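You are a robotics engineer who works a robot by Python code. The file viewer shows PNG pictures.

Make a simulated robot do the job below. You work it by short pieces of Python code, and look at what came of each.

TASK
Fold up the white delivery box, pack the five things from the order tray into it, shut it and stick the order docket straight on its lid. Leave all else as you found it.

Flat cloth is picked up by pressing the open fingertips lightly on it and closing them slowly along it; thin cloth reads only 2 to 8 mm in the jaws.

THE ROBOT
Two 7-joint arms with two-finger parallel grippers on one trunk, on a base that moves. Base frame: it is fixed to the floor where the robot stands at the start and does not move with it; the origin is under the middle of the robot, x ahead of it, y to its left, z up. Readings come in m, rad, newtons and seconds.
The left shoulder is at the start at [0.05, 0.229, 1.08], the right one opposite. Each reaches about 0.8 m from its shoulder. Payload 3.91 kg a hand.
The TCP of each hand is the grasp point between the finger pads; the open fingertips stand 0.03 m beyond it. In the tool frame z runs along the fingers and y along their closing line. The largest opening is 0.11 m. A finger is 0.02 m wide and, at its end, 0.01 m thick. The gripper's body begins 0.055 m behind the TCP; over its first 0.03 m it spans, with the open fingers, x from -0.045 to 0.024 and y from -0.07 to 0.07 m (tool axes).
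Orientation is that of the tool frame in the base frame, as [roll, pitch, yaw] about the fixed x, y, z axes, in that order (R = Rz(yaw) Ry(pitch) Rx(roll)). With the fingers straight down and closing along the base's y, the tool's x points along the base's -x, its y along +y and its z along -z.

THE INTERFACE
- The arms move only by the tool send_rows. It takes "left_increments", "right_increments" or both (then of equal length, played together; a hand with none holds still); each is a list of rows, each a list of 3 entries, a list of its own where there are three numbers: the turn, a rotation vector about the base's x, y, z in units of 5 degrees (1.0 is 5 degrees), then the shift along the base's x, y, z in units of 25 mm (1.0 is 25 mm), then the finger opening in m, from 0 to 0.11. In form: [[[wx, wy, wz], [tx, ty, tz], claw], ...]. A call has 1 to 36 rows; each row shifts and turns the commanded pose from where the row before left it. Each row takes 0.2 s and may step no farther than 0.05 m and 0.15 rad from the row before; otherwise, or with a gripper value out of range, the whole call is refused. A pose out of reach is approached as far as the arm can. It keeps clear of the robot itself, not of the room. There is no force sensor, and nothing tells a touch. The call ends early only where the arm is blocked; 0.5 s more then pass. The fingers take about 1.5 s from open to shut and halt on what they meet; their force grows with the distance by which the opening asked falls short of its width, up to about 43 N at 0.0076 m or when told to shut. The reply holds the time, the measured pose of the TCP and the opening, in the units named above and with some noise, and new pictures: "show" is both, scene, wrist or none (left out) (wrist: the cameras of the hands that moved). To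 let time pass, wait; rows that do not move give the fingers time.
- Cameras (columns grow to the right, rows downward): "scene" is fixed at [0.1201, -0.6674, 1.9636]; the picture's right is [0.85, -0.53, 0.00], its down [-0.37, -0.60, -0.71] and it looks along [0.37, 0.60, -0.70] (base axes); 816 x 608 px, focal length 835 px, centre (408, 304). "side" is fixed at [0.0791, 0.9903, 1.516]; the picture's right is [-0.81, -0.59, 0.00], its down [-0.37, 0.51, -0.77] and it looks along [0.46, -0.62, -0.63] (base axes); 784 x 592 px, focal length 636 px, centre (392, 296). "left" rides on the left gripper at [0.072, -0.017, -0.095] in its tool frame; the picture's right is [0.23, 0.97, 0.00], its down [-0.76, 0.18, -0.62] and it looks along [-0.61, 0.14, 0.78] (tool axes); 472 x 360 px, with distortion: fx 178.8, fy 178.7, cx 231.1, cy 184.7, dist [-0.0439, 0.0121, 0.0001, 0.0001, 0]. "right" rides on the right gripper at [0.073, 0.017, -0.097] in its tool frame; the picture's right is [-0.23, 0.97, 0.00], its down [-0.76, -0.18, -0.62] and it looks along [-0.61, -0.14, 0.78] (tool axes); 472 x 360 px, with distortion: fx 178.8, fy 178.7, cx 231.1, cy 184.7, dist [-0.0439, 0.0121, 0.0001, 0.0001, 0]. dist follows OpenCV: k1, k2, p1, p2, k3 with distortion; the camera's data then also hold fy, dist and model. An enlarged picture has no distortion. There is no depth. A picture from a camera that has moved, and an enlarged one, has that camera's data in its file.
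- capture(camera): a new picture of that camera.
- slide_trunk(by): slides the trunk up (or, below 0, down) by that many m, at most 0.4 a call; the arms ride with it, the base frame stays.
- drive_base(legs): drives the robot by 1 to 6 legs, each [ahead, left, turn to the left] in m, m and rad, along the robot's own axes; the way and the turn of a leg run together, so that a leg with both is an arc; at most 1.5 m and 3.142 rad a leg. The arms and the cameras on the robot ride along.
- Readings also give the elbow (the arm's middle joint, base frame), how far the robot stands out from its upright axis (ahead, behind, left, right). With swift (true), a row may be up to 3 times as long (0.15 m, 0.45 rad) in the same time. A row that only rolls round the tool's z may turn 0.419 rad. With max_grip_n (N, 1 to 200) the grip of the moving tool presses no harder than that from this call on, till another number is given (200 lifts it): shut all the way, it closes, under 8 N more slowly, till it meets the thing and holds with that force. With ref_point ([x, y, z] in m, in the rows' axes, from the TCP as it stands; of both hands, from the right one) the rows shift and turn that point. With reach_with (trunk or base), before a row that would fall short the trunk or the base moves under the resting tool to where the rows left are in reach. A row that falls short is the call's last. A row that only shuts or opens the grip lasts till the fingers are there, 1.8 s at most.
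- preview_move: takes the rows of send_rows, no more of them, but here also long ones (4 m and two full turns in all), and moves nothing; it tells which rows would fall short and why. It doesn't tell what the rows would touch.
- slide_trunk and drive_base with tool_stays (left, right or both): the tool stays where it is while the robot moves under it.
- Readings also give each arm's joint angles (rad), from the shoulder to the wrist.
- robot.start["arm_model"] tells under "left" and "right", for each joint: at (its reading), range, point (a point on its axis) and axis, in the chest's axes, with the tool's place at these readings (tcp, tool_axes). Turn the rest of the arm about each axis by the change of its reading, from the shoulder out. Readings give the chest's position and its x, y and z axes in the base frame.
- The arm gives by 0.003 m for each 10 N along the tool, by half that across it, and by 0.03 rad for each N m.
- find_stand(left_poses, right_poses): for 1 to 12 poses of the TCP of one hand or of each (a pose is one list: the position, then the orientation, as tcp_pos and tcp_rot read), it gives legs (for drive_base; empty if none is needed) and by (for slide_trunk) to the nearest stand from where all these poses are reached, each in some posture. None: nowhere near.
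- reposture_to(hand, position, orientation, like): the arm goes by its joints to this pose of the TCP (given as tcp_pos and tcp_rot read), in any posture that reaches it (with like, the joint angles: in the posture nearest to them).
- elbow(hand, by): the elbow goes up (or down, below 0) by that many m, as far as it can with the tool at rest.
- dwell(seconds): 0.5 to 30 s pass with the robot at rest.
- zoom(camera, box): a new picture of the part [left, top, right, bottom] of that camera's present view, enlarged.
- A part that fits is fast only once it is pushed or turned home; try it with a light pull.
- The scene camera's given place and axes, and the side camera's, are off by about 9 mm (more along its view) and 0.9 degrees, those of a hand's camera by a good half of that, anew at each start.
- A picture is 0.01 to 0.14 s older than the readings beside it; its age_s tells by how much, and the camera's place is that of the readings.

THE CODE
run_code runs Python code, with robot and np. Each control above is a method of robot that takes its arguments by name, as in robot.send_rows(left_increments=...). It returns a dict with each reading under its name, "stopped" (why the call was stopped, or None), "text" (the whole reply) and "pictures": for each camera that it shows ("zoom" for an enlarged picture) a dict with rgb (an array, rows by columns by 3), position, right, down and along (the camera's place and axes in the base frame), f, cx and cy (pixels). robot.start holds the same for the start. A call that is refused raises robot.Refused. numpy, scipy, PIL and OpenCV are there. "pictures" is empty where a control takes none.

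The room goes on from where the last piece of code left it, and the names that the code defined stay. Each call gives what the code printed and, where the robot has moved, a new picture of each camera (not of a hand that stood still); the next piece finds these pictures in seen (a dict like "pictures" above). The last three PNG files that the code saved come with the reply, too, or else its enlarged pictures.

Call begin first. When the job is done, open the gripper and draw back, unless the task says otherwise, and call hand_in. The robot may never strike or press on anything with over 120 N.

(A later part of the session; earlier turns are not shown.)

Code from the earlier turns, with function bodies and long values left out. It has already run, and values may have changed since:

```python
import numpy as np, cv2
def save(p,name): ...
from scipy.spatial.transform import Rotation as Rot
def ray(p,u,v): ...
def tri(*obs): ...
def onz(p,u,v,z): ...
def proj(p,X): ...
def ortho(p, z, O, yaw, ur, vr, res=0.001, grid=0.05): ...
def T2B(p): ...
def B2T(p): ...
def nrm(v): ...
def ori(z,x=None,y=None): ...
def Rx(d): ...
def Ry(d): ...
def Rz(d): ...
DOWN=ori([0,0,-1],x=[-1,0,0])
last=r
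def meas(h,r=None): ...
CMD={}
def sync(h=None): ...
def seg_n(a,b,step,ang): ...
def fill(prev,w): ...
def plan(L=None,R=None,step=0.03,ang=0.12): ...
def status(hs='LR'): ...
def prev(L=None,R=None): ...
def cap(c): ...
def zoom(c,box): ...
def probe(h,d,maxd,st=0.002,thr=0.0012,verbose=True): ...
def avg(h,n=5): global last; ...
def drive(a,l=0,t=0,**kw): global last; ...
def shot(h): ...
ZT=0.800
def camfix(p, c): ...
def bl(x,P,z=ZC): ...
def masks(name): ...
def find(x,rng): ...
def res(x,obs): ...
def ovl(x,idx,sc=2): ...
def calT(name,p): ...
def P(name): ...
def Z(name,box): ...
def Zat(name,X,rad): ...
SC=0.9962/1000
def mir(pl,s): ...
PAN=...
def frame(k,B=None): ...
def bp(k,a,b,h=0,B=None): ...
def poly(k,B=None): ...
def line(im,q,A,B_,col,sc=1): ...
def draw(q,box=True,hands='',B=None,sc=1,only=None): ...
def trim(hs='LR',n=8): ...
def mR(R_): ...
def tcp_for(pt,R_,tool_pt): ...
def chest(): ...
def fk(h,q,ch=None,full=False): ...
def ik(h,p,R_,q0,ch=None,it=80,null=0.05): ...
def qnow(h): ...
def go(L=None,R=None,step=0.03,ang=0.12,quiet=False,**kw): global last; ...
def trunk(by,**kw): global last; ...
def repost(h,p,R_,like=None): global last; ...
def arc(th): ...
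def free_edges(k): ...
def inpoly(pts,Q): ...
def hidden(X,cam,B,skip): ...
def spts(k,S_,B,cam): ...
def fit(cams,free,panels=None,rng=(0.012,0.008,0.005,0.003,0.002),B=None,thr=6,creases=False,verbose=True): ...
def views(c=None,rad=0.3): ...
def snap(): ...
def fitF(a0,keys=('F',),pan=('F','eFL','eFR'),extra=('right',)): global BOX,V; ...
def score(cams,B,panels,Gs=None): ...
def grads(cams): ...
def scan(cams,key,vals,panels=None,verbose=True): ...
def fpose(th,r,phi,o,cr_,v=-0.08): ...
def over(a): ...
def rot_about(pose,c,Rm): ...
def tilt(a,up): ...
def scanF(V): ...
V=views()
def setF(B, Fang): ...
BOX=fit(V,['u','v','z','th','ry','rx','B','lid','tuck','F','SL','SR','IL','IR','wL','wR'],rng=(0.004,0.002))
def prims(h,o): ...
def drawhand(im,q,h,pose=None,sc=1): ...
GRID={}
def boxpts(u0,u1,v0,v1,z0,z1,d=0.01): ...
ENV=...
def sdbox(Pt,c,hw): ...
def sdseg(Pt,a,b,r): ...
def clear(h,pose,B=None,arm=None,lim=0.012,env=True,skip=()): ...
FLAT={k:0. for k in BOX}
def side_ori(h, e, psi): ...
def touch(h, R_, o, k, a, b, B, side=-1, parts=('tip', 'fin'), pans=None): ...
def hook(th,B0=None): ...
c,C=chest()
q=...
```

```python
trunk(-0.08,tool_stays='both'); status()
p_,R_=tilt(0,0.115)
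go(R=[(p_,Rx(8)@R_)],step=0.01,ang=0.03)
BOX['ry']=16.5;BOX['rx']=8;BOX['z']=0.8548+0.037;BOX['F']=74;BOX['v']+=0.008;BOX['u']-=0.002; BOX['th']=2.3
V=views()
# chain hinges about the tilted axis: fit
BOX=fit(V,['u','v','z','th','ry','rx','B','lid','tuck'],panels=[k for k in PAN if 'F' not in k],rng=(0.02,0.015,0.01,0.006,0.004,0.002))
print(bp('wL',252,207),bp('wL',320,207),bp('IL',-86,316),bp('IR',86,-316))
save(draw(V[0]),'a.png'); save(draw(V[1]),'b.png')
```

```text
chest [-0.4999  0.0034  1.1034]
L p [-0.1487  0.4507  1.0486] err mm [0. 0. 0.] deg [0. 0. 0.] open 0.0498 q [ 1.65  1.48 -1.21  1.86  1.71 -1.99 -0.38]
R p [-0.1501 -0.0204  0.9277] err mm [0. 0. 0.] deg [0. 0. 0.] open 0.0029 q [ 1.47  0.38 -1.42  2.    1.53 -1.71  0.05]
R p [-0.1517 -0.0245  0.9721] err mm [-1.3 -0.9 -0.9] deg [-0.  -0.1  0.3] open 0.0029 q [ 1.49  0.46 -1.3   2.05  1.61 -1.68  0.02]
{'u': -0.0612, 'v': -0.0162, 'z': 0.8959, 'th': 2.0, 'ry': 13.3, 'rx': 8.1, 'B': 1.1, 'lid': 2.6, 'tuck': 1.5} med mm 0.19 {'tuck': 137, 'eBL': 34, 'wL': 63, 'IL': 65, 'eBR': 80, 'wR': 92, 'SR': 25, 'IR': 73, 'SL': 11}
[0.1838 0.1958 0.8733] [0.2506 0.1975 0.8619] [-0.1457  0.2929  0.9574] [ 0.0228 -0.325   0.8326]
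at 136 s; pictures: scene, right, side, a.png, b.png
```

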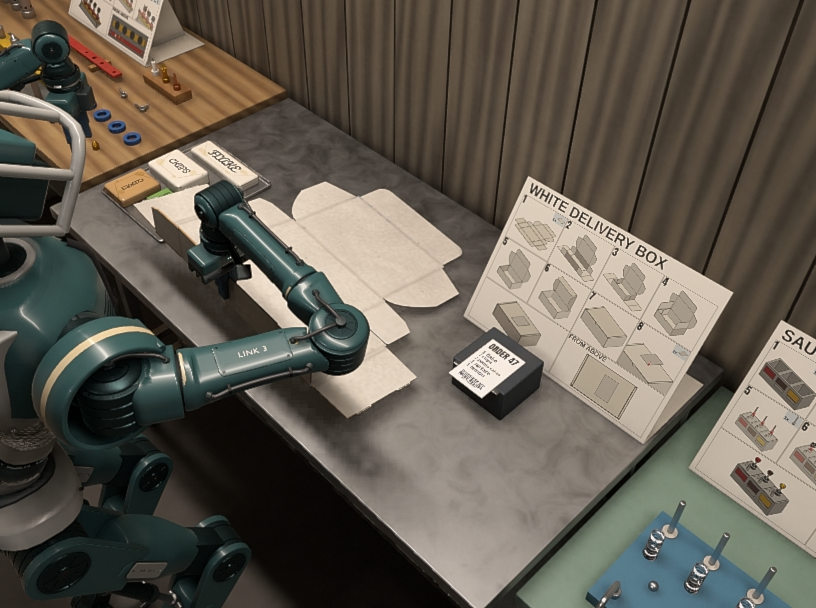

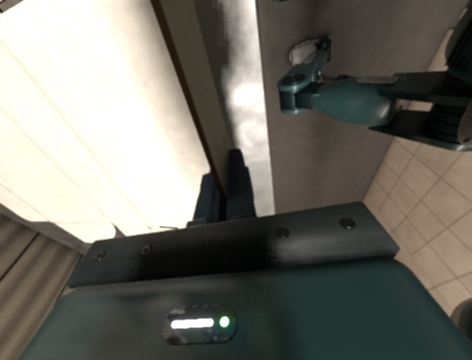

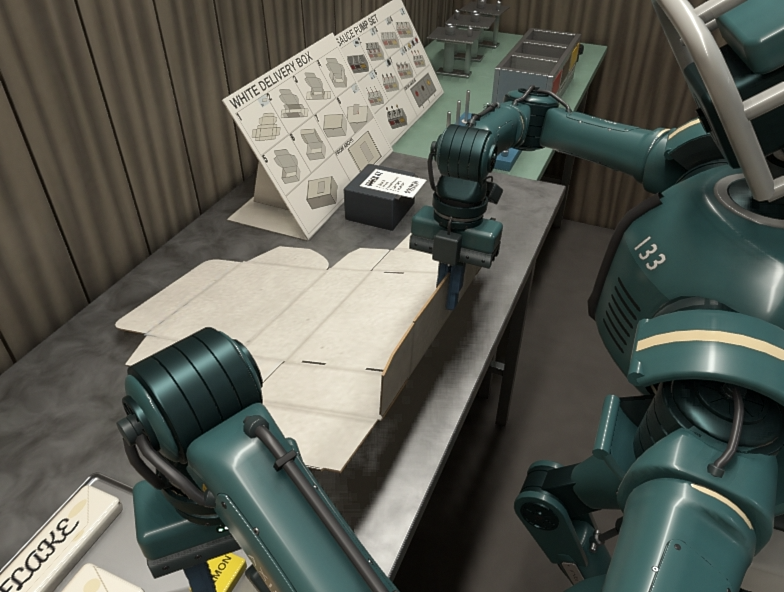

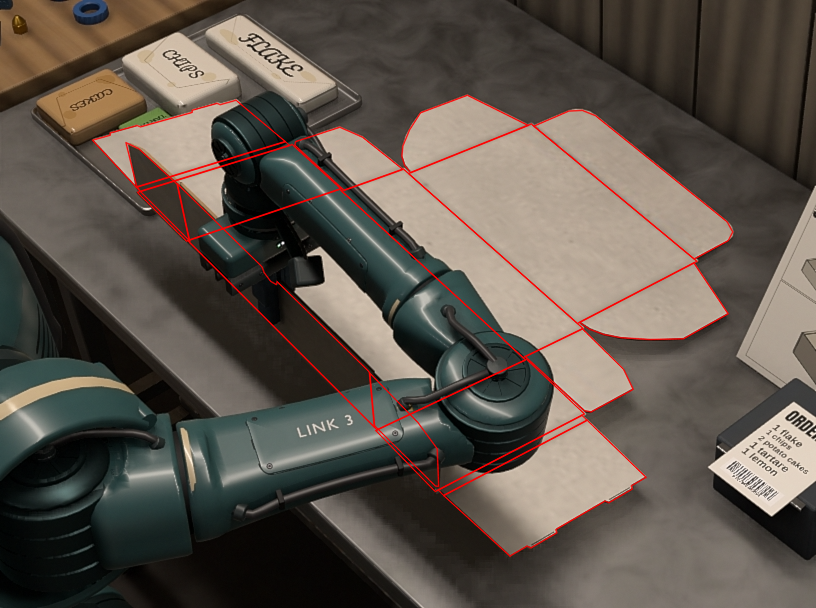

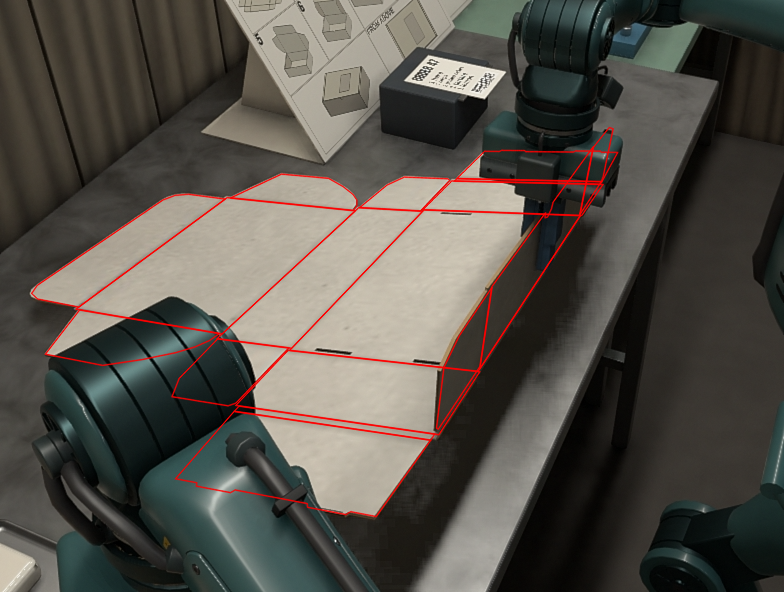

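```python
def check(h,W,B=None,lim=0.012,skip=(),step=0.02,Bs=None):
    rows,poses=plan(**{h:W},step=step,ang=0.2); q=qnow(h); worst={}; mgm=9; em=0
    for ps in poses[h]:
        q,e,mg,pts=ik(h,ps[0],ps[1],q,it=14,null=0.02); mgm=min(mgm,mg); em=max(em,e)
        for k,v in clear(h,ps,B,pts,lim,skip=skip).items(): worst[k]=min(worst.get(k,99),v)
    print(h,'ik err %.4f margin %.2f'%(em,mgm),'q',np.round(q,2),'elbow',np.round(pts[3],3),worst)
H20,_=hook(21)
W=[([0.02,0.33,1.05],Ry(-8)@side_ori('L',50,27),0.0),(H20[0]+[-0.03,0.085,0.12],H20[1]),(H20[0]+[-0.03,0.085,0.02],H20[1]),(H20[0]+[-0.02,0.07,0.003],),H20]
check('L',W); prev(L=W)
```

```text
L ik err 0.0000 margin 0.00 q [ 1.15  0.29 -1.14  0.37  2.49 -0.95  1.28] elbow [-0.173  0.307  0.987] {'items:bump': 7.4, 'items:wrist': 5.7, 'items:flange': 11.2, 'items:fore': 9.6, 'IL:fore': -33.8, 'table:bump': 9.7, 'wL:fin': 7.2, 'wL:mnt': 5.6, 'wL:rail': 1.7}
every row is in reach
at 136 s; pictures: scene, side
```

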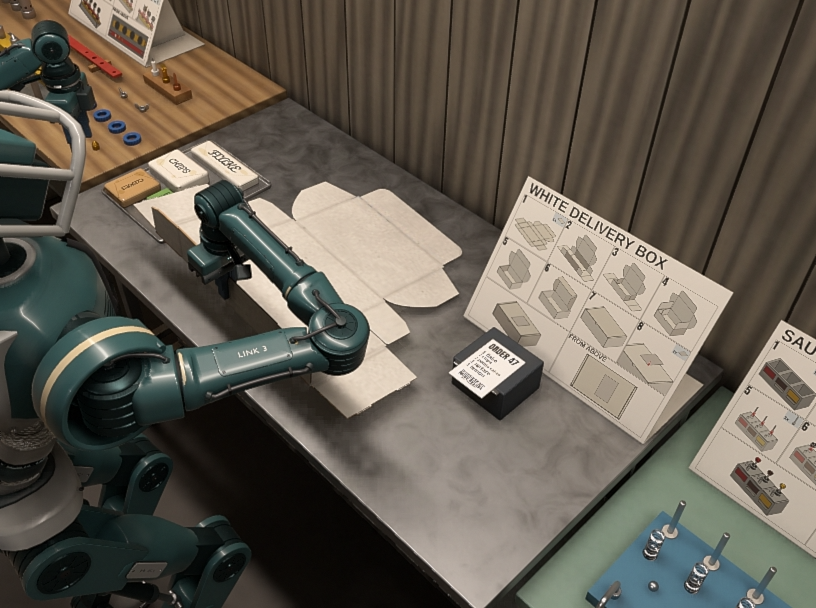

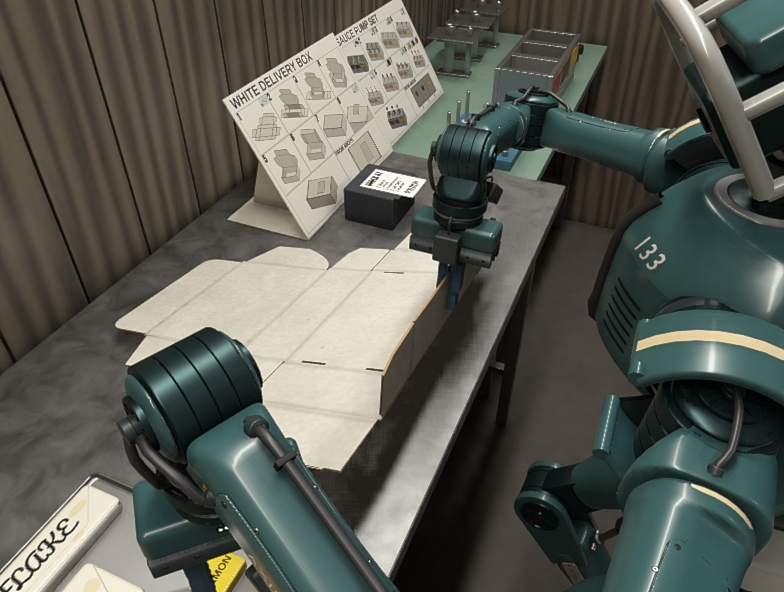

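```python
drive(0.05,tool_stays='both'); status(); print(last['stands out'])
def hook(th,B0=None):
    B=dict(B0 or FLAT); B['B']=th
    R_=Ry(-0.55*th)@side_ori('L',np.interp(th,[20,60],[33,25]),np.interp(th,[0,90],[25,15]))
    return touch('L',R_,0.0,'wL',275,np.interp(th,[20,50],[180,165]),B),B
H20,_=hook(21); print(H20[0])
W=[([0.02,0.33,1.05],Ry(-8)@side_ori('L',55,25),0.0),(H20[0]+[-0.02,0.07,0.12],H20[1]),(H20[0]+[-0.02,0.07,0.025],H20[1]),(H20[0]+[-0.015,0.05,0.003],),H20]
check('L',W); prev(L=W)
```

```text
base T [-0.4521  0.0042  0.    ] 0.0020000000000000018
L p [-0.1516  0.4491  1.05  ] err mm [0. 0. 0.] deg [0. 0. 0.] open 0.0498 q [ 1.65  1.63 -1.18  2.02  1.78 -1.99 -0.36]
R p [-0.1522 -0.0238  0.9708] err mm [0. 0. 0.] deg [0. 0. 0.] open 0.0029 q [ 1.49  0.45 -1.29  2.21  1.63 -1.68  0.19]
[0.392, 0.295, 0.598, 0.408]
[0.2061 0.1785 0.8417]
L ik err 0.0016 margin 0.00 q [ 1.13  0.6  -1.28  0.93  2.33 -0.77  1.59] elbow [-0.16   0.395  0.994] {'wL:fin': 2.2, 'wL:mnt': 5.4, 'wL:tip': 11.1}
every row is in reach
at 138 s; pictures: scene, side
```

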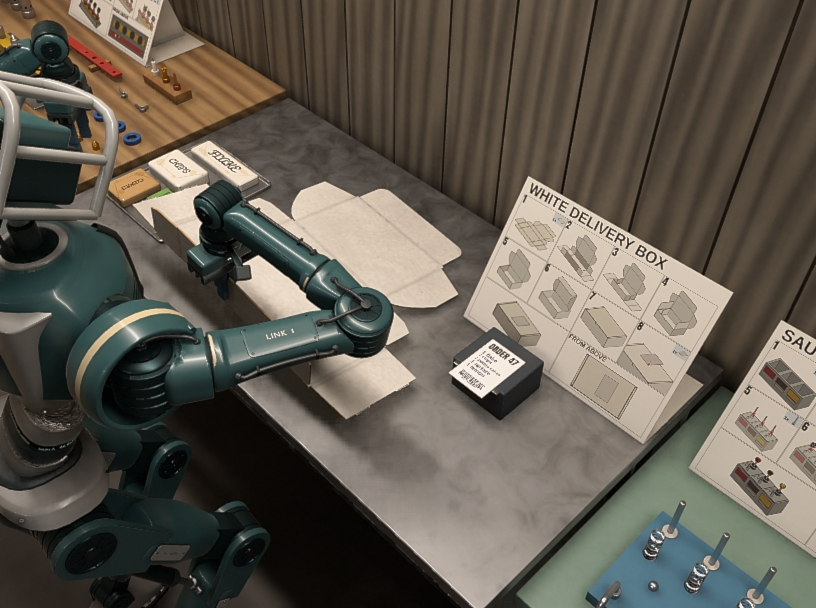

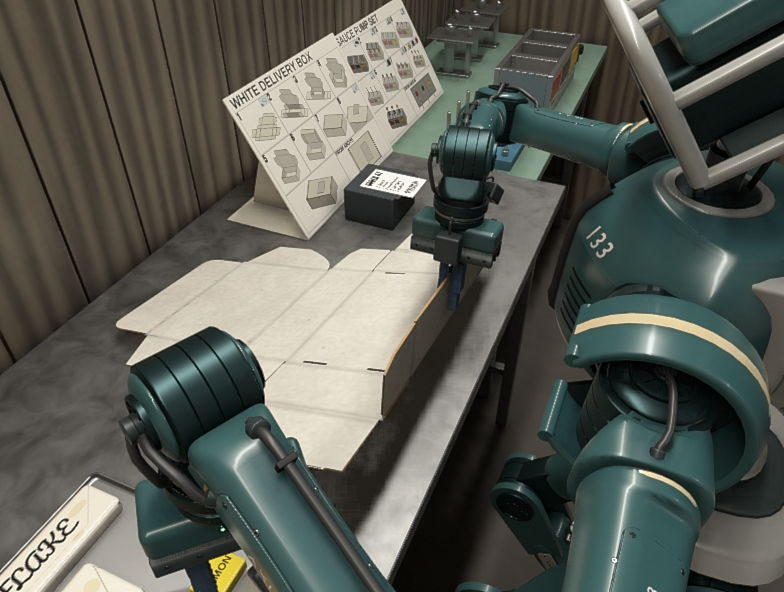

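```python
def armclear(h,B=None,lim=0.02):
    pts=fk(h,qnow(h),full=True)[2]; print(h,'elbow',np.round(pts[3],3),clear(h,meas(h),B,pts,lim))
go(L=W[:2]); armclear('L'); trim('L',6)
go(L=W[2:3]); armclear('L')
V=views(); BOX=fit(V,['u','v','z','th','ry','rx','B','lid','tuck'],panels=[k for k in PAN if 'F' not in k],rng=(0.006,0.004,0.002))
```

```text
L p [0.1864 0.2488 0.961 ] err mm [ 0.3  0.3 -0.7] deg [0.  0.2 0.3] open 0.0001 q [ 1.26  0.83 -1.21  1.12  2.25 -0.94  1.81]
L elbow [-0.191  0.451  1.045] {}
trim L [ 0.4  0.6 -0.8] [0.17 0.23 0.38] sd [0.5 0.3 0.6]
L p [0.1851 0.2484 0.8679] err mm [-1.  -0.1  1.2] deg [-0.3 -0.2 -0.1] open 0.0001 q [ 1.1   0.76 -1.19  1.    2.33 -0.89  1.58]
L elbow [-0.19   0.436  1.004] {}
{'u': -0.0625, 'v': -0.0156, 'z': 0.8956, 'th': 1.9, 'ry': 13.0, 'rx': 8.2, 'B': 0.8, 'lid': 2.5, 'tuck': 1.6} med mm 0.19 {'tuck': 138, 'eBL': 67, 'wL': 92, 'IL': 104, 'eBR': 66, 'wR': 89, 'SR': 17, 'IR': 73, 'SL': 16}
at 150 s; pictures: scene, left, side, 233_zoom.png, 234_zoom.png
```

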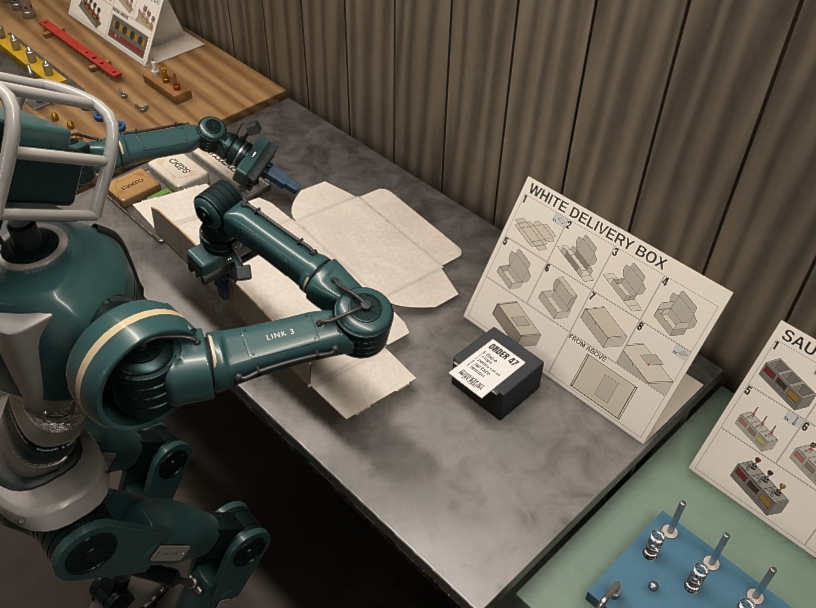

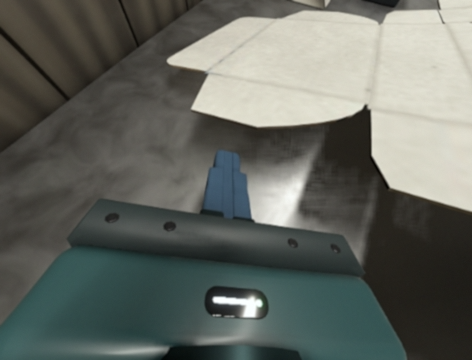

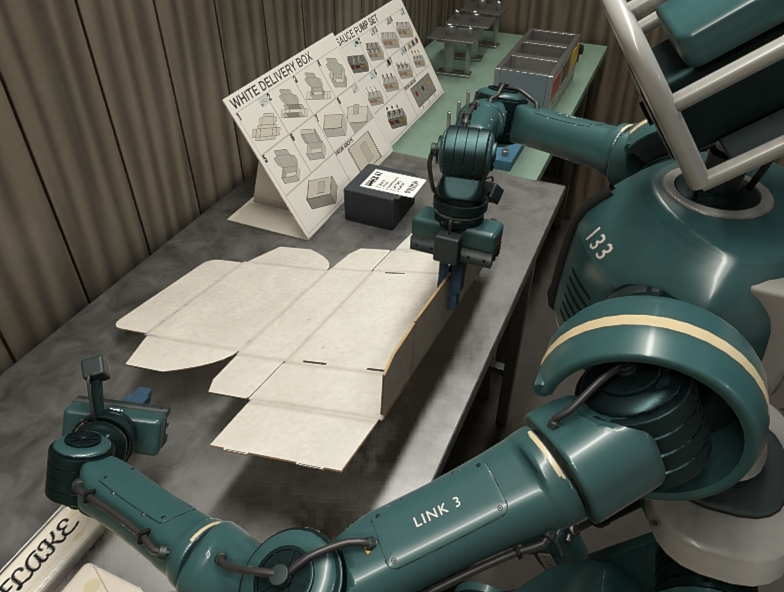

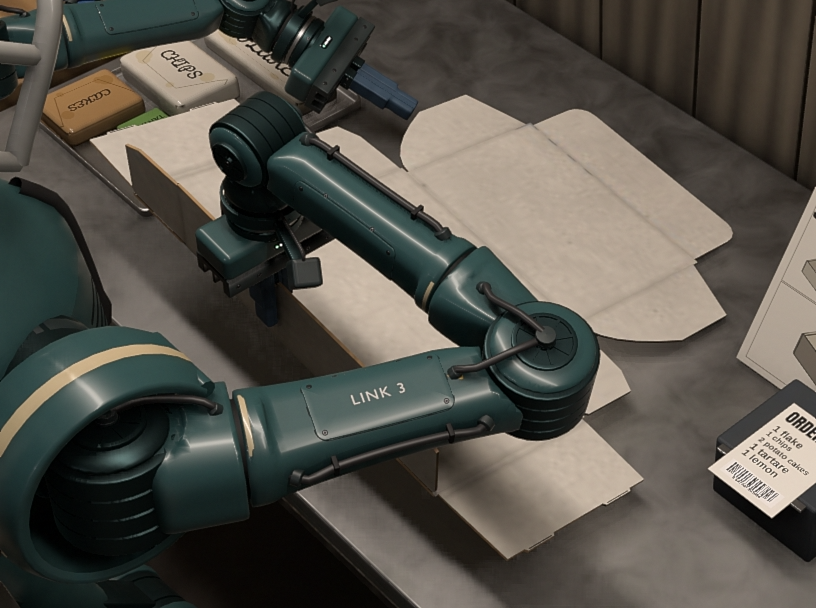

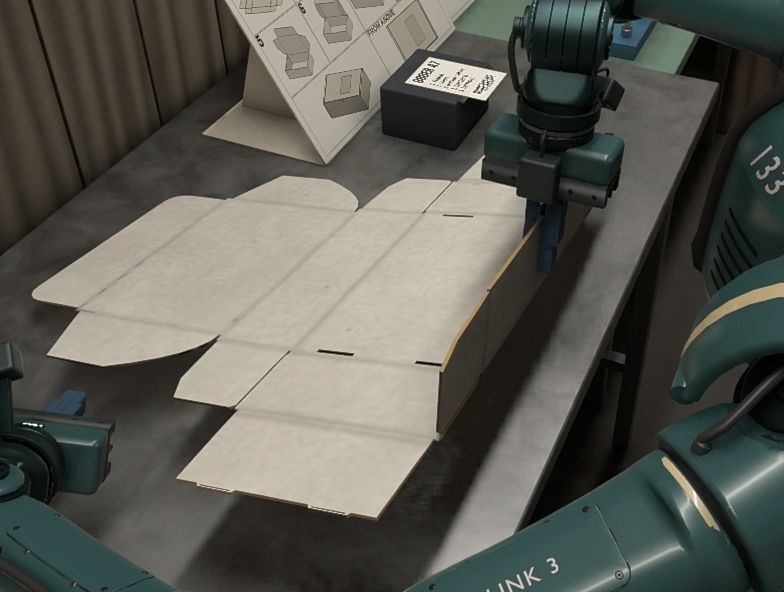

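```python
go(L=W[3:],step=0.012); armclear('L',lim=0.012)
p_,R_=tilt(0,0.05)
go(R=[(p_,R_),tilt(4,-0.001)],step=0.01,ang=0.03)
BOX=dict(FLAT); BOX.update(ry=-7,z=0.8015+0.012,B=3,lid=0,F=93)
V=views(); BOX=fit(V,['u','v','z','th','ry','rx','B','lid','tuck','wL'],panels=[k for k in PAN if 'F' not in k],rng=(0.02,0.015,0.01,0.006,0.004,0.002))
save(draw(V[0]),'a.png'); save(draw(V[1]),'b.png')
```

```text
L p [0.2054 0.1783 0.8414] err mm [-0.7 -0.2 -0.3] deg [-0.3 -0.1 -0.2] open 0.0001 q [ 1.09  0.59 -1.2   0.92  2.26 -0.8   1.61]
L elbow [-0.163  0.391  0.987] {'wL:fin': 3.0, 'wL:mnt': 5.8, 'wL:tip': 12.0, 'IL:fore': 9.5}
R p [-0.1546 -0.0238  0.8585] err mm [-0.2 -0.1  1.7] deg [ 0.3  0.2 -0.1] open 0.0029 q [ 1.34  0.38 -1.57  2.2   1.28 -1.64  0.24]
{'u': -0.0597, 'v': -0.0261, 'z': 0.812, 'th': -0.4, 'ry': -6.1, 'rx': 0.2, 'B': 1.5, 'lid': 2.1, 'tuck': 1.7, 'wL': 5.4} med mm 0.20 {'tuck': 137, 'eBL': 88, 'wL': 81, 'SL': 32, 'IL': 70, 'eBR': 78, 'wR': 92, 'SR': 22, 'IR': 77}
at 155 s; pictures: scene, right, left, side, a.png, b.png
```

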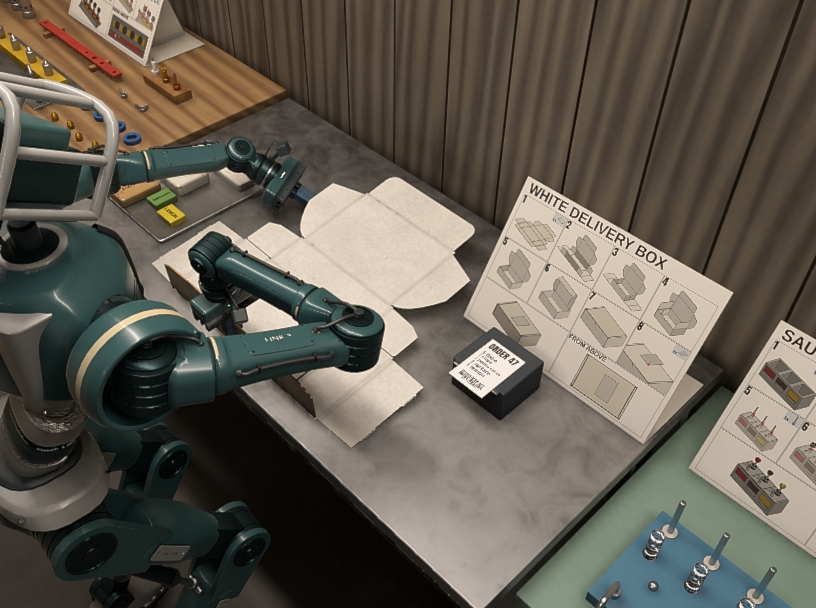

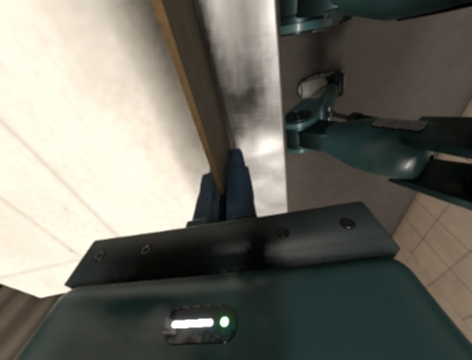

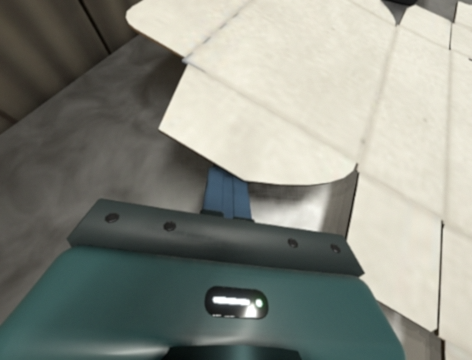

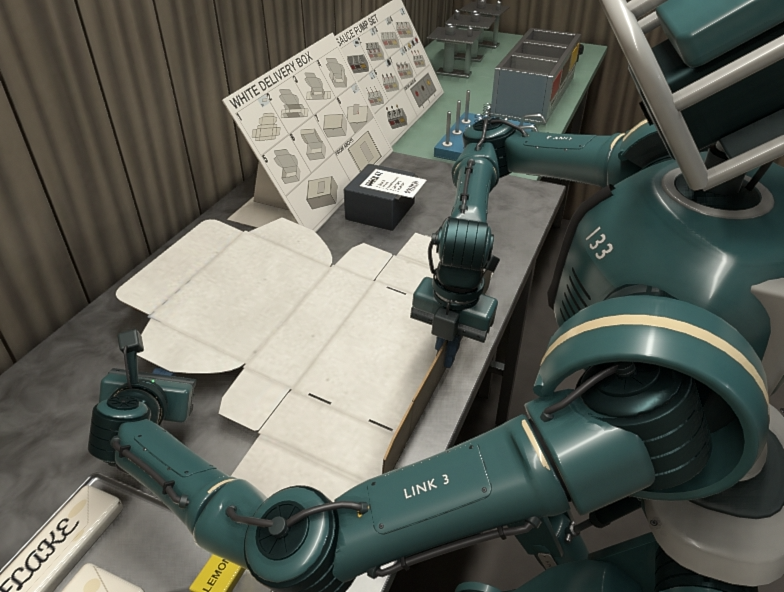

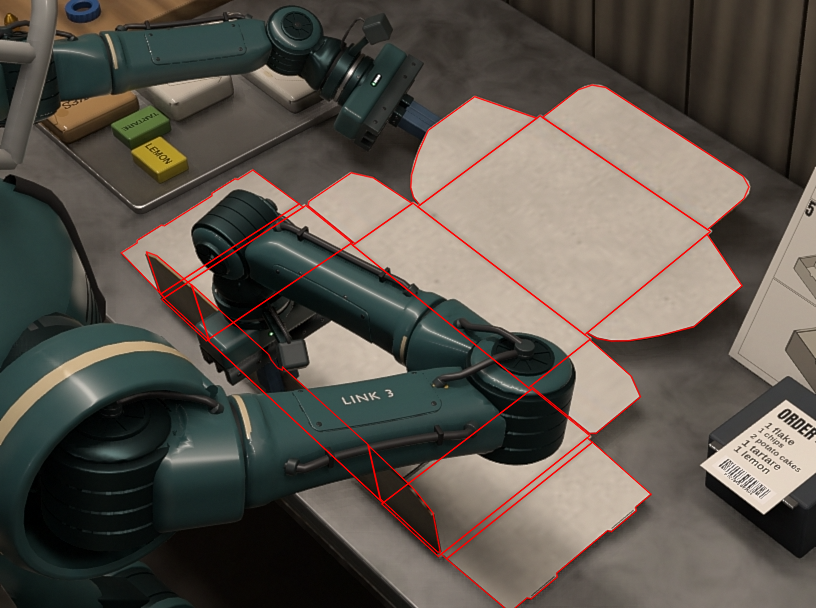

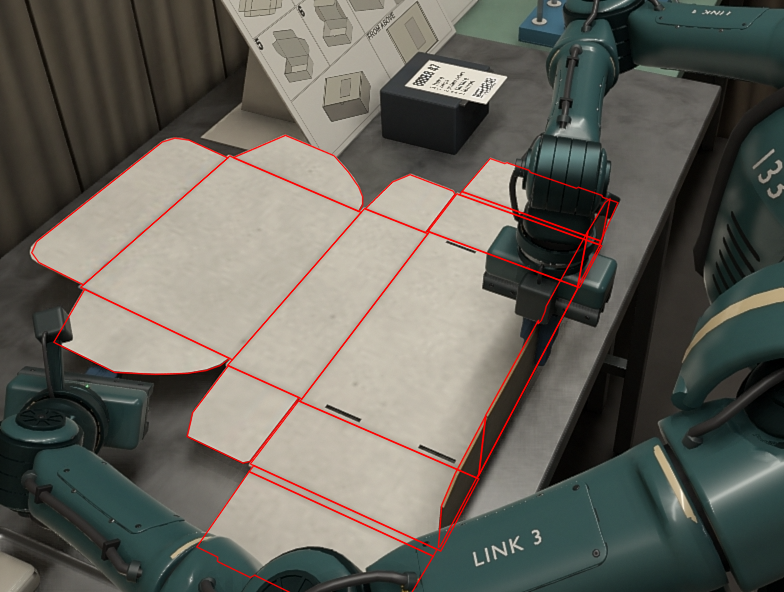

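```python
FLAT.update(u=-0.0592,v=-0.0261,th=-0.4)
def tilted(tau,**kw):
    B=dict(FLAT); c0=bp('base',-91.5,0,B=B); B['ry']=-tau; d=c0-bp('base',-91.5,0,B=B); B['u']+=d[0];B['v']+=d[1];B['z']+=d[2]; B.update(kw); return B
W=[];q=qnow('L')
for f in np.linspace(0.2,1,5):
    tau=6.1+f*10.9; B=tilted(tau,B=1.5,lid=2,wL=5*(1-f)+1,F=86+tau)
    R_=Ry(-(11.5+f*9))@side_ori('L',33*(1-f),25-f*15)
    ps=touch('L',R_,0.0,'wL',275,180-f*48,B,pans=['wL','lid']); W.append(ps)
    q,e,mg,pts=ik('L',ps[0],ps[1],q); print(ps[0],round(e,4),round(mg,2),np.round(pts[3],3),clear('L',ps,B,pts))
prev(L=W)
```

```text
[0.2033 0.1691 0.847 ] 0.0 0.51 [-0.168  0.385  0.972] {'wL:tip': 8.2, 'wL:fin': 0.0}
[0.2027 0.1607 0.8587] 0.0 0.44 [-0.163  0.37   0.964] {'wL:tip': 8.1, 'wL:fin': 0.1}
[0.2015 0.1519 0.8721] 0.0 0.42 [-0.154  0.348  0.96 ] {'wL:tip': 6.8, 'wL:fin': 0.0, 'wL:mnt': 6.6}
[0.1994 0.1428 0.887 ] 0.0 0.42 [-0.14   0.321  0.967] {'lid:tip': 8.8, 'wL:tip': 4.3, 'wL:fin': 0.0, 'wL:mnt': -0.2, 'items:wrist': 11.7}
[0.1964 0.1333 0.903 ] 0.0026 0.13 [-0.115  0.274  0.999] {'lid:tip': 0.6, 'wL:tip': 0.6, 'wL:fin': 0.0, 'wL:mnt': -0.4, 'wL:rail': 6.2, 'items:wrist': 11.7}
left hand would fall short: row 5 (row 5: the arm is stretched; short by 0.004 m and 0.035 rad; the last pose is in reach with the trunk moved by -0.05 m; with reach_with the robot looks for a place from which the rows are in reach)
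at 155 s; pictures: scene, side
```

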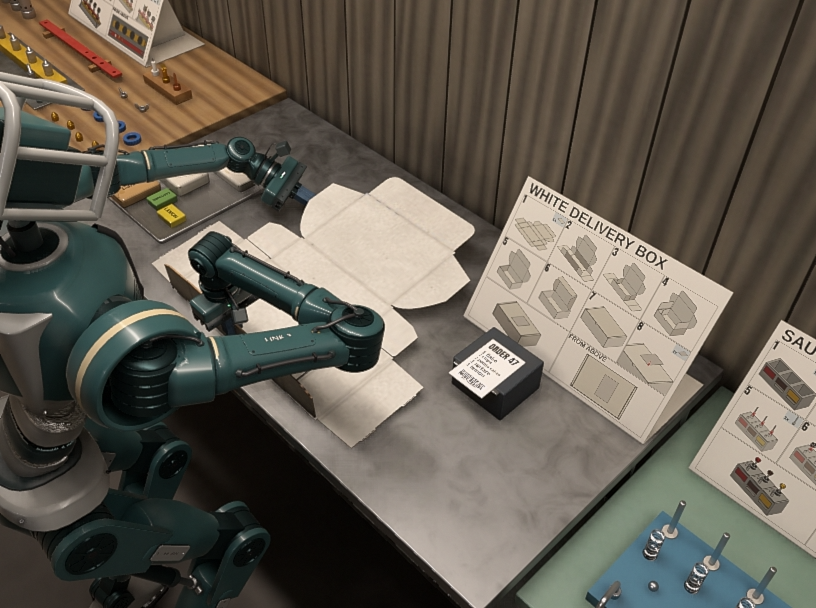

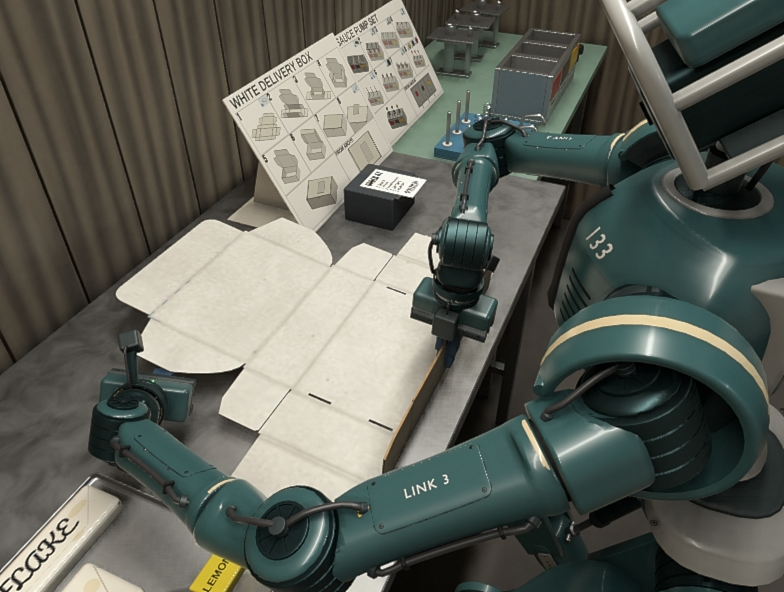

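```python
W=[];q=qnow('L')
for f in np.linspace(0.2,1,5):
    tau=6.1+f*13.9; B=tilted(tau,B=1.5,lid=2,wL=5*(1-f)+1,F=86+tau)
    R_=Ry(-(11.5+f*12))@side_ori('L',33*(1-f)+f*2,25-f*11)
    ps=touch('L',R_,0.0,'wL',275-f*10,180-f*48,B,pans=['wL','lid']); W.append(ps)
    q,e,mg,pts=ik('L',ps[0],ps[1],q); print(ps[0],round(e,4),round(mg,2),np.round(pts[3],3),clear('L',ps,B,pts))
prev(L=W)
go(L=W,R=[tilt(a,-0.001) for a in (5,6,7,8,9)],step=0.006,ang=0.04); BOX=B; armclear('L')
V=views(); BOX=fit(V,['u','v','z','th','ry','rx','B','lid','tuck','wL'],panels=[k for k in PAN if 'F' not in k],rng=(0.01,0.006,0.004,0.002))
save(draw(V[1]),'b.png')
```

```text
[0.2005 0.1689 0.8502] 0.0 0.52 [-0.172  0.392  0.972] {'wL:tip': 8.1, 'wL:fin': 0.0}
[0.1969 0.1604 0.8648] 0.0 0.45 [-0.173  0.384  0.962] {'wL:tip': 8.2, 'wL:fin': 0.1}
[0.1925 0.1515 0.8805] 0.0 0.42 [-0.171  0.372  0.952] {'wL:tip': 7.3, 'wL:fin': 0.0, 'wL:mnt': 7.9}
[0.1869 0.1424 0.8973] 0.0 0.41 [-0.168  0.358  0.945] {'lid:tip': 9.9, 'wL:tip': 5.2, 'wL:fin': 0.0, 'wL:mnt': 1.2}
[0.18   0.133  0.9153] 0.0 0.41 [-0.162  0.342  0.943] {'lid:tip': 2.4, 'wL:tip': 1.9, 'wL:fin': 0.0, 'wL:mnt': -1.0, 'wL:rail': 7.8}
every row is in reach
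L p [0.1812 0.1332 0.9149] err mm [ 1.2  0.2 -0.4] deg [-0.  -0.5 -0.4] open 0.0001 q [ 0.94  0.4  -0.74  0.74  2.48 -1.22  1.03]
R p [-0.1584 -0.0252  0.8575] err mm [ 0.9 -1.5  1.4] deg [-0.2  0.3 -0.1] open 0.0029 q [ 1.35  0.37 -1.61  2.25  1.19 -1.66  0.31]
L elbow [-0.162  0.342  0.946] {'lid:tip': 3.3, 'wL:tip': 2.8, 'wL:fin': 1.1, 'wL:mnt': 0.0, 'wL:rail': 7.7}
{'u': -0.064, 'v': -0.0274, 'z': 0.8326, 'th': -0.2, 'ry': -19.3, 'rx': -0.2, 'B': 1.7, 'lid': 1.7, 'tuck': 3.2, 'wL': 3.7} med mm 0.20 {'tuck': 134, 'eBL': 88, 'wL': 92, 'SL': 32, 'IL': 71, 'eBR': 73, 'wR': 92, 'SR': 20, 'IR': 85}
at 159 s; pictures: scene, right, left, side, b.png
```

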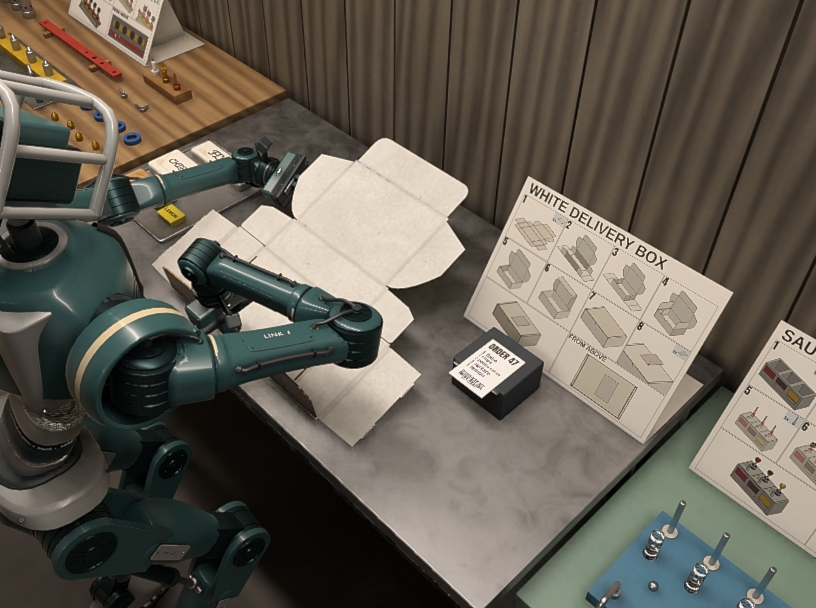

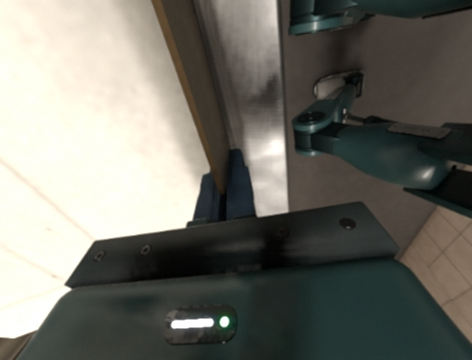

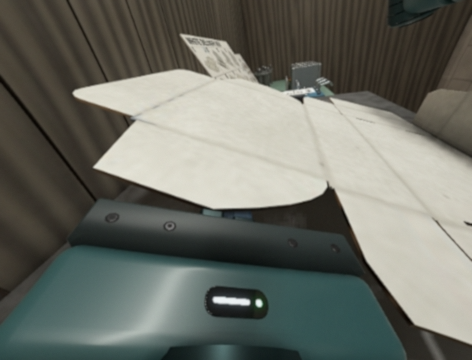

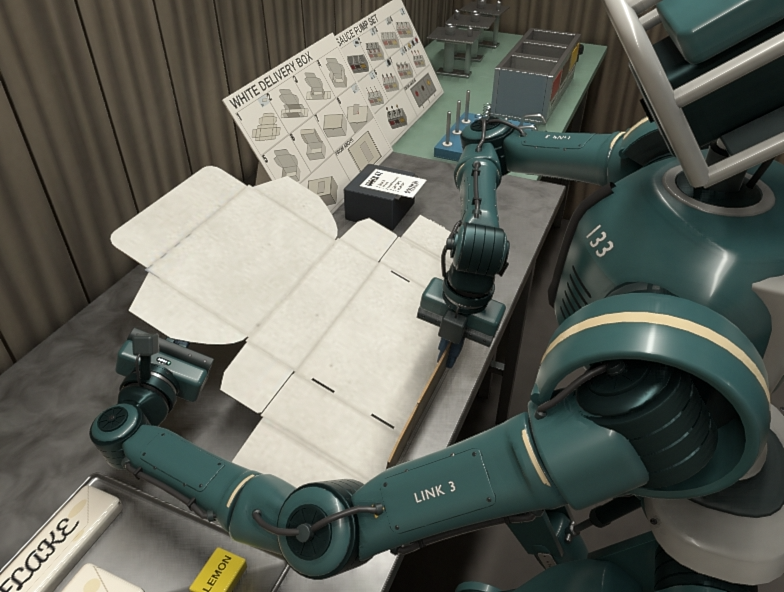

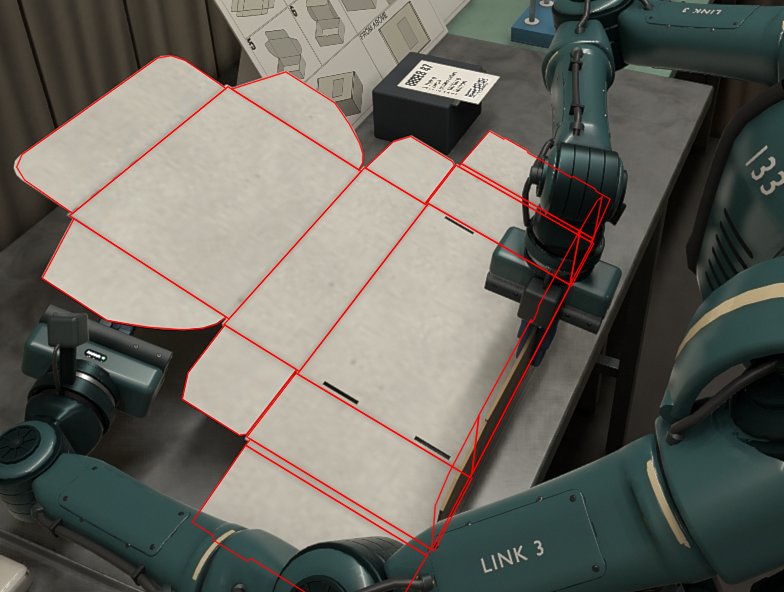

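```python
go(R=[(None,None,0.05)])
go(R=[(CMD['R'][0]-CMD['R'][1][:,2]*0.085,),([-0.10,-0.03,0.96],Rz(45)@DOWN,0.07),([-0.045,-0.015,0.90],DOWN,0.08)],step=0.02)
V=views(); BOX['F']=92; BOX=fit(V,['u','v','z','th','ry','rx','B','lid','tuck','wL'],panels=[k for k in PAN if 'F' not in k],rng=(0.01,0.006,0.004,0.002))
scan(V,'F',np.arange(60,110,1.),['F','eFL','eFR'])
armclear('R',lim=0.04); save(draw(V[1]),'b.png')
```

```text
R p [-0.1584 -0.0253  0.8574] err mm [ 0.9 -1.6  1.3] deg [-0.1  0.3 -0.1] open 0.0501 q [ 1.35  0.37 -1.61  2.25  1.18 -1.66  0.31]
R p [-0.0451 -0.0163  0.9009] err mm [-0.1 -1.3  0.9] deg [ 0.1 -0.1  0. ] open 0.0799 q [ 1.46  0.35 -1.48  1.79  1.48 -1.64  1.44]
{'u': -0.0676, 'v': -0.0294, 'z': 0.8326, 'th': 0.1, 'ry': -18.3, 'rx': 0.5, 'B': 1.4, 'lid': 2.5, 'tuck': 2.9, 'wL': 3.6} med mm 0.19 {'tuck': 136, 'eBL': 52, 'wL': 84, 'SL': 20, 'IL': 71, 'eBR': 40, 'wR': 92, 'SR': 5, 'IR': 116}
F = 90.0 score 1082 next 667
R elbow [-0.105 -0.309  1.071] {'base:tip': 24.2}
at 164 s; pictures: scene, right, side, b.png
```

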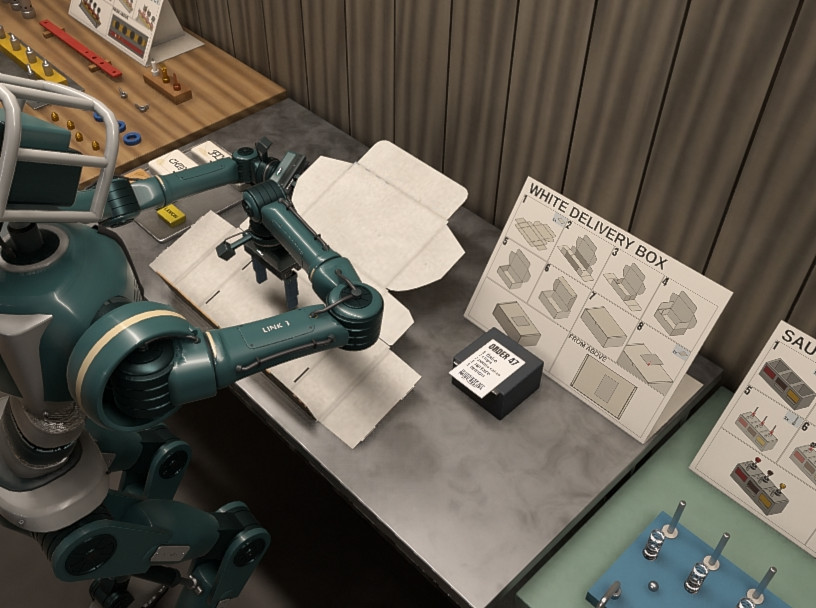

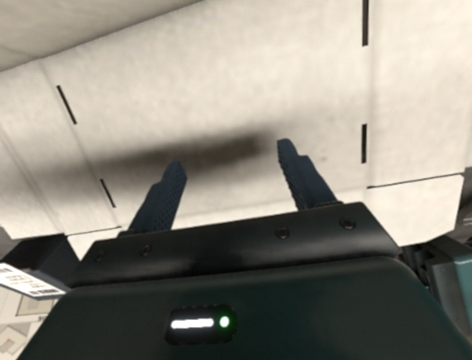

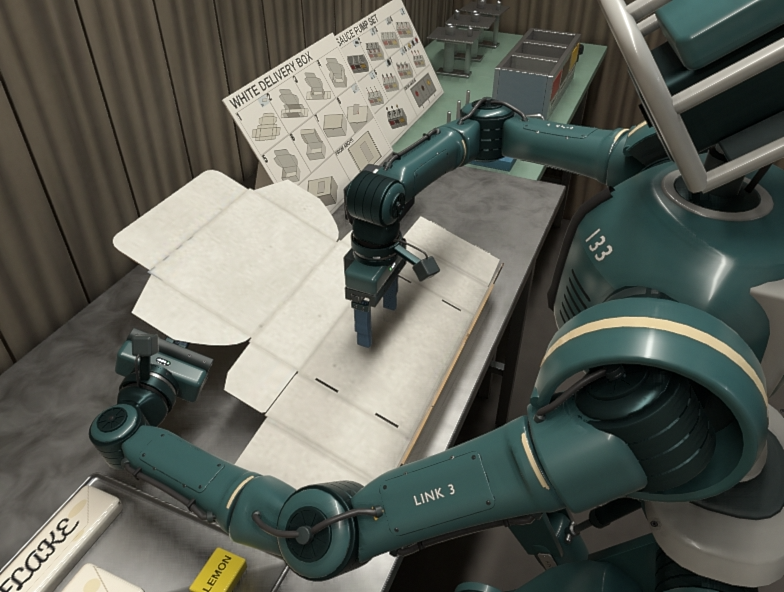

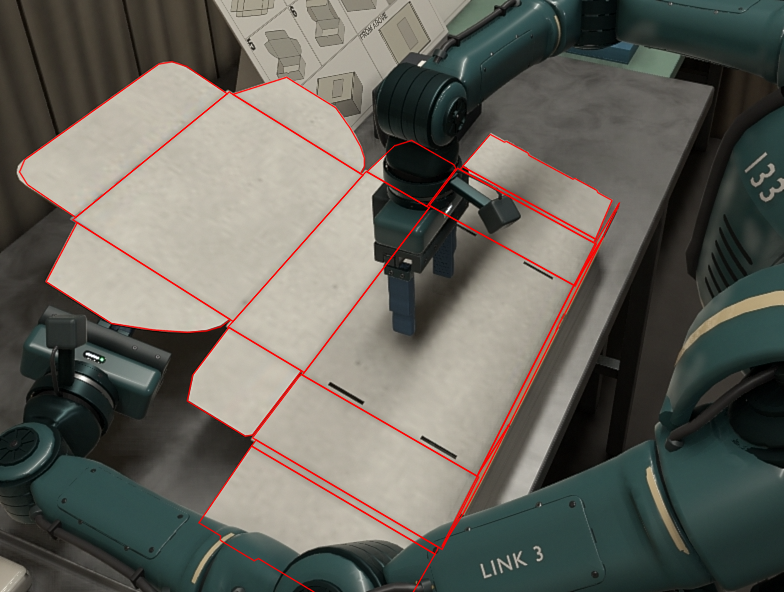

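```python
c0=bp('base',-91.5,0); FLAT.update(u=c0[0]+0.0912,v=c0[1],th=0.1,F=90.)
def hook(th,a=270,e=2,psi=14,b=134,lid=2):
    B=dict(FLAT); B['B']=th; B['lid']=lid; B['wL']=1
    R_=Ry(-(th+lid))@side_ori('L',e,psi)
    return touch('L',R_,0.0,'wL',a,b,B,pans=['wL','lid']),B
H,B=hook(38); print(H[0],CMD['L'][0],clear('L',H,B))
go(R=[([-0.045,-0.015,0.877],)],step=0.01)
Ls=[(CMD['L'][0]+(H[0]-CMD['L'][0])*f,Rot.from_rotvec(Rot.from_matrix(H[1]@CMD['L'][1].T).as_rotvec()*f).as_matrix()@CMD['L'][1]) for f in (0.33,0.66,1)]
go(R=[([-0.042,-0.015,0.861],),([-0.040,-0.015,0.845],),([-0.0395,-0.015,0.8285],)],L=Ls,step=0.004,ang=0.04)
BOX=B; V=views(); BOX=fit(V,['u','v','th','B','lid','tuck','wL'],panels=[k for k in PAN if 'F' not in k],rng=(0.015,0.01,0.006,0.004,0.002))
save(draw(V[1]),'b.png')
```

```text
[0.1686 0.1336 0.8992] [0.18   0.133  0.9153] {'lid:tip': 2.2, 'wL:tip': 1.8, 'wL:fin': 0.0, 'wL:mnt': -1.0, 'wL:rail': 8.5, 'items:wrist': -0.6}
R p [-0.0439 -0.0172  0.8794] err mm [ 1.1 -2.2  2.4] deg [ 0.1 -0.1  0. ] open 0.0799 q [ 1.43  0.35 -1.51  1.79  1.44 -1.61  1.43]
L p [0.1677 0.1349 0.8981] err mm [-1.   1.2 -1.1] deg [-0.1 -0.2  0.1] open 0.0001 q [ 0.88  0.35 -0.62  0.7   2.43 -1.3   0.71]
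R p [-0.0396 -0.0168  0.8326] err mm [-0.1 -1.8  4.1] deg [ 0.1 -0.2  0.1] open 0.0799 q [ 1.34  0.34 -1.57  1.74  1.35 -1.53  1.4 ]
{'u': -0.0659, 'v': -0.0303, 'th': 1.1, 'B': 33.2, 'lid': 7.2, 'tuck': 3.4, 'wL': 3.8} med mm 0.48 {'tuck': 131, 'eBL': 47, 'wL': 82, 'SL': 22, 'IL': 66, 'eBR': 40, 'wR': 89, 'SR': 9, 'IR': 109}
at 169 s; pictures: scene, right, left, side, b.png
```

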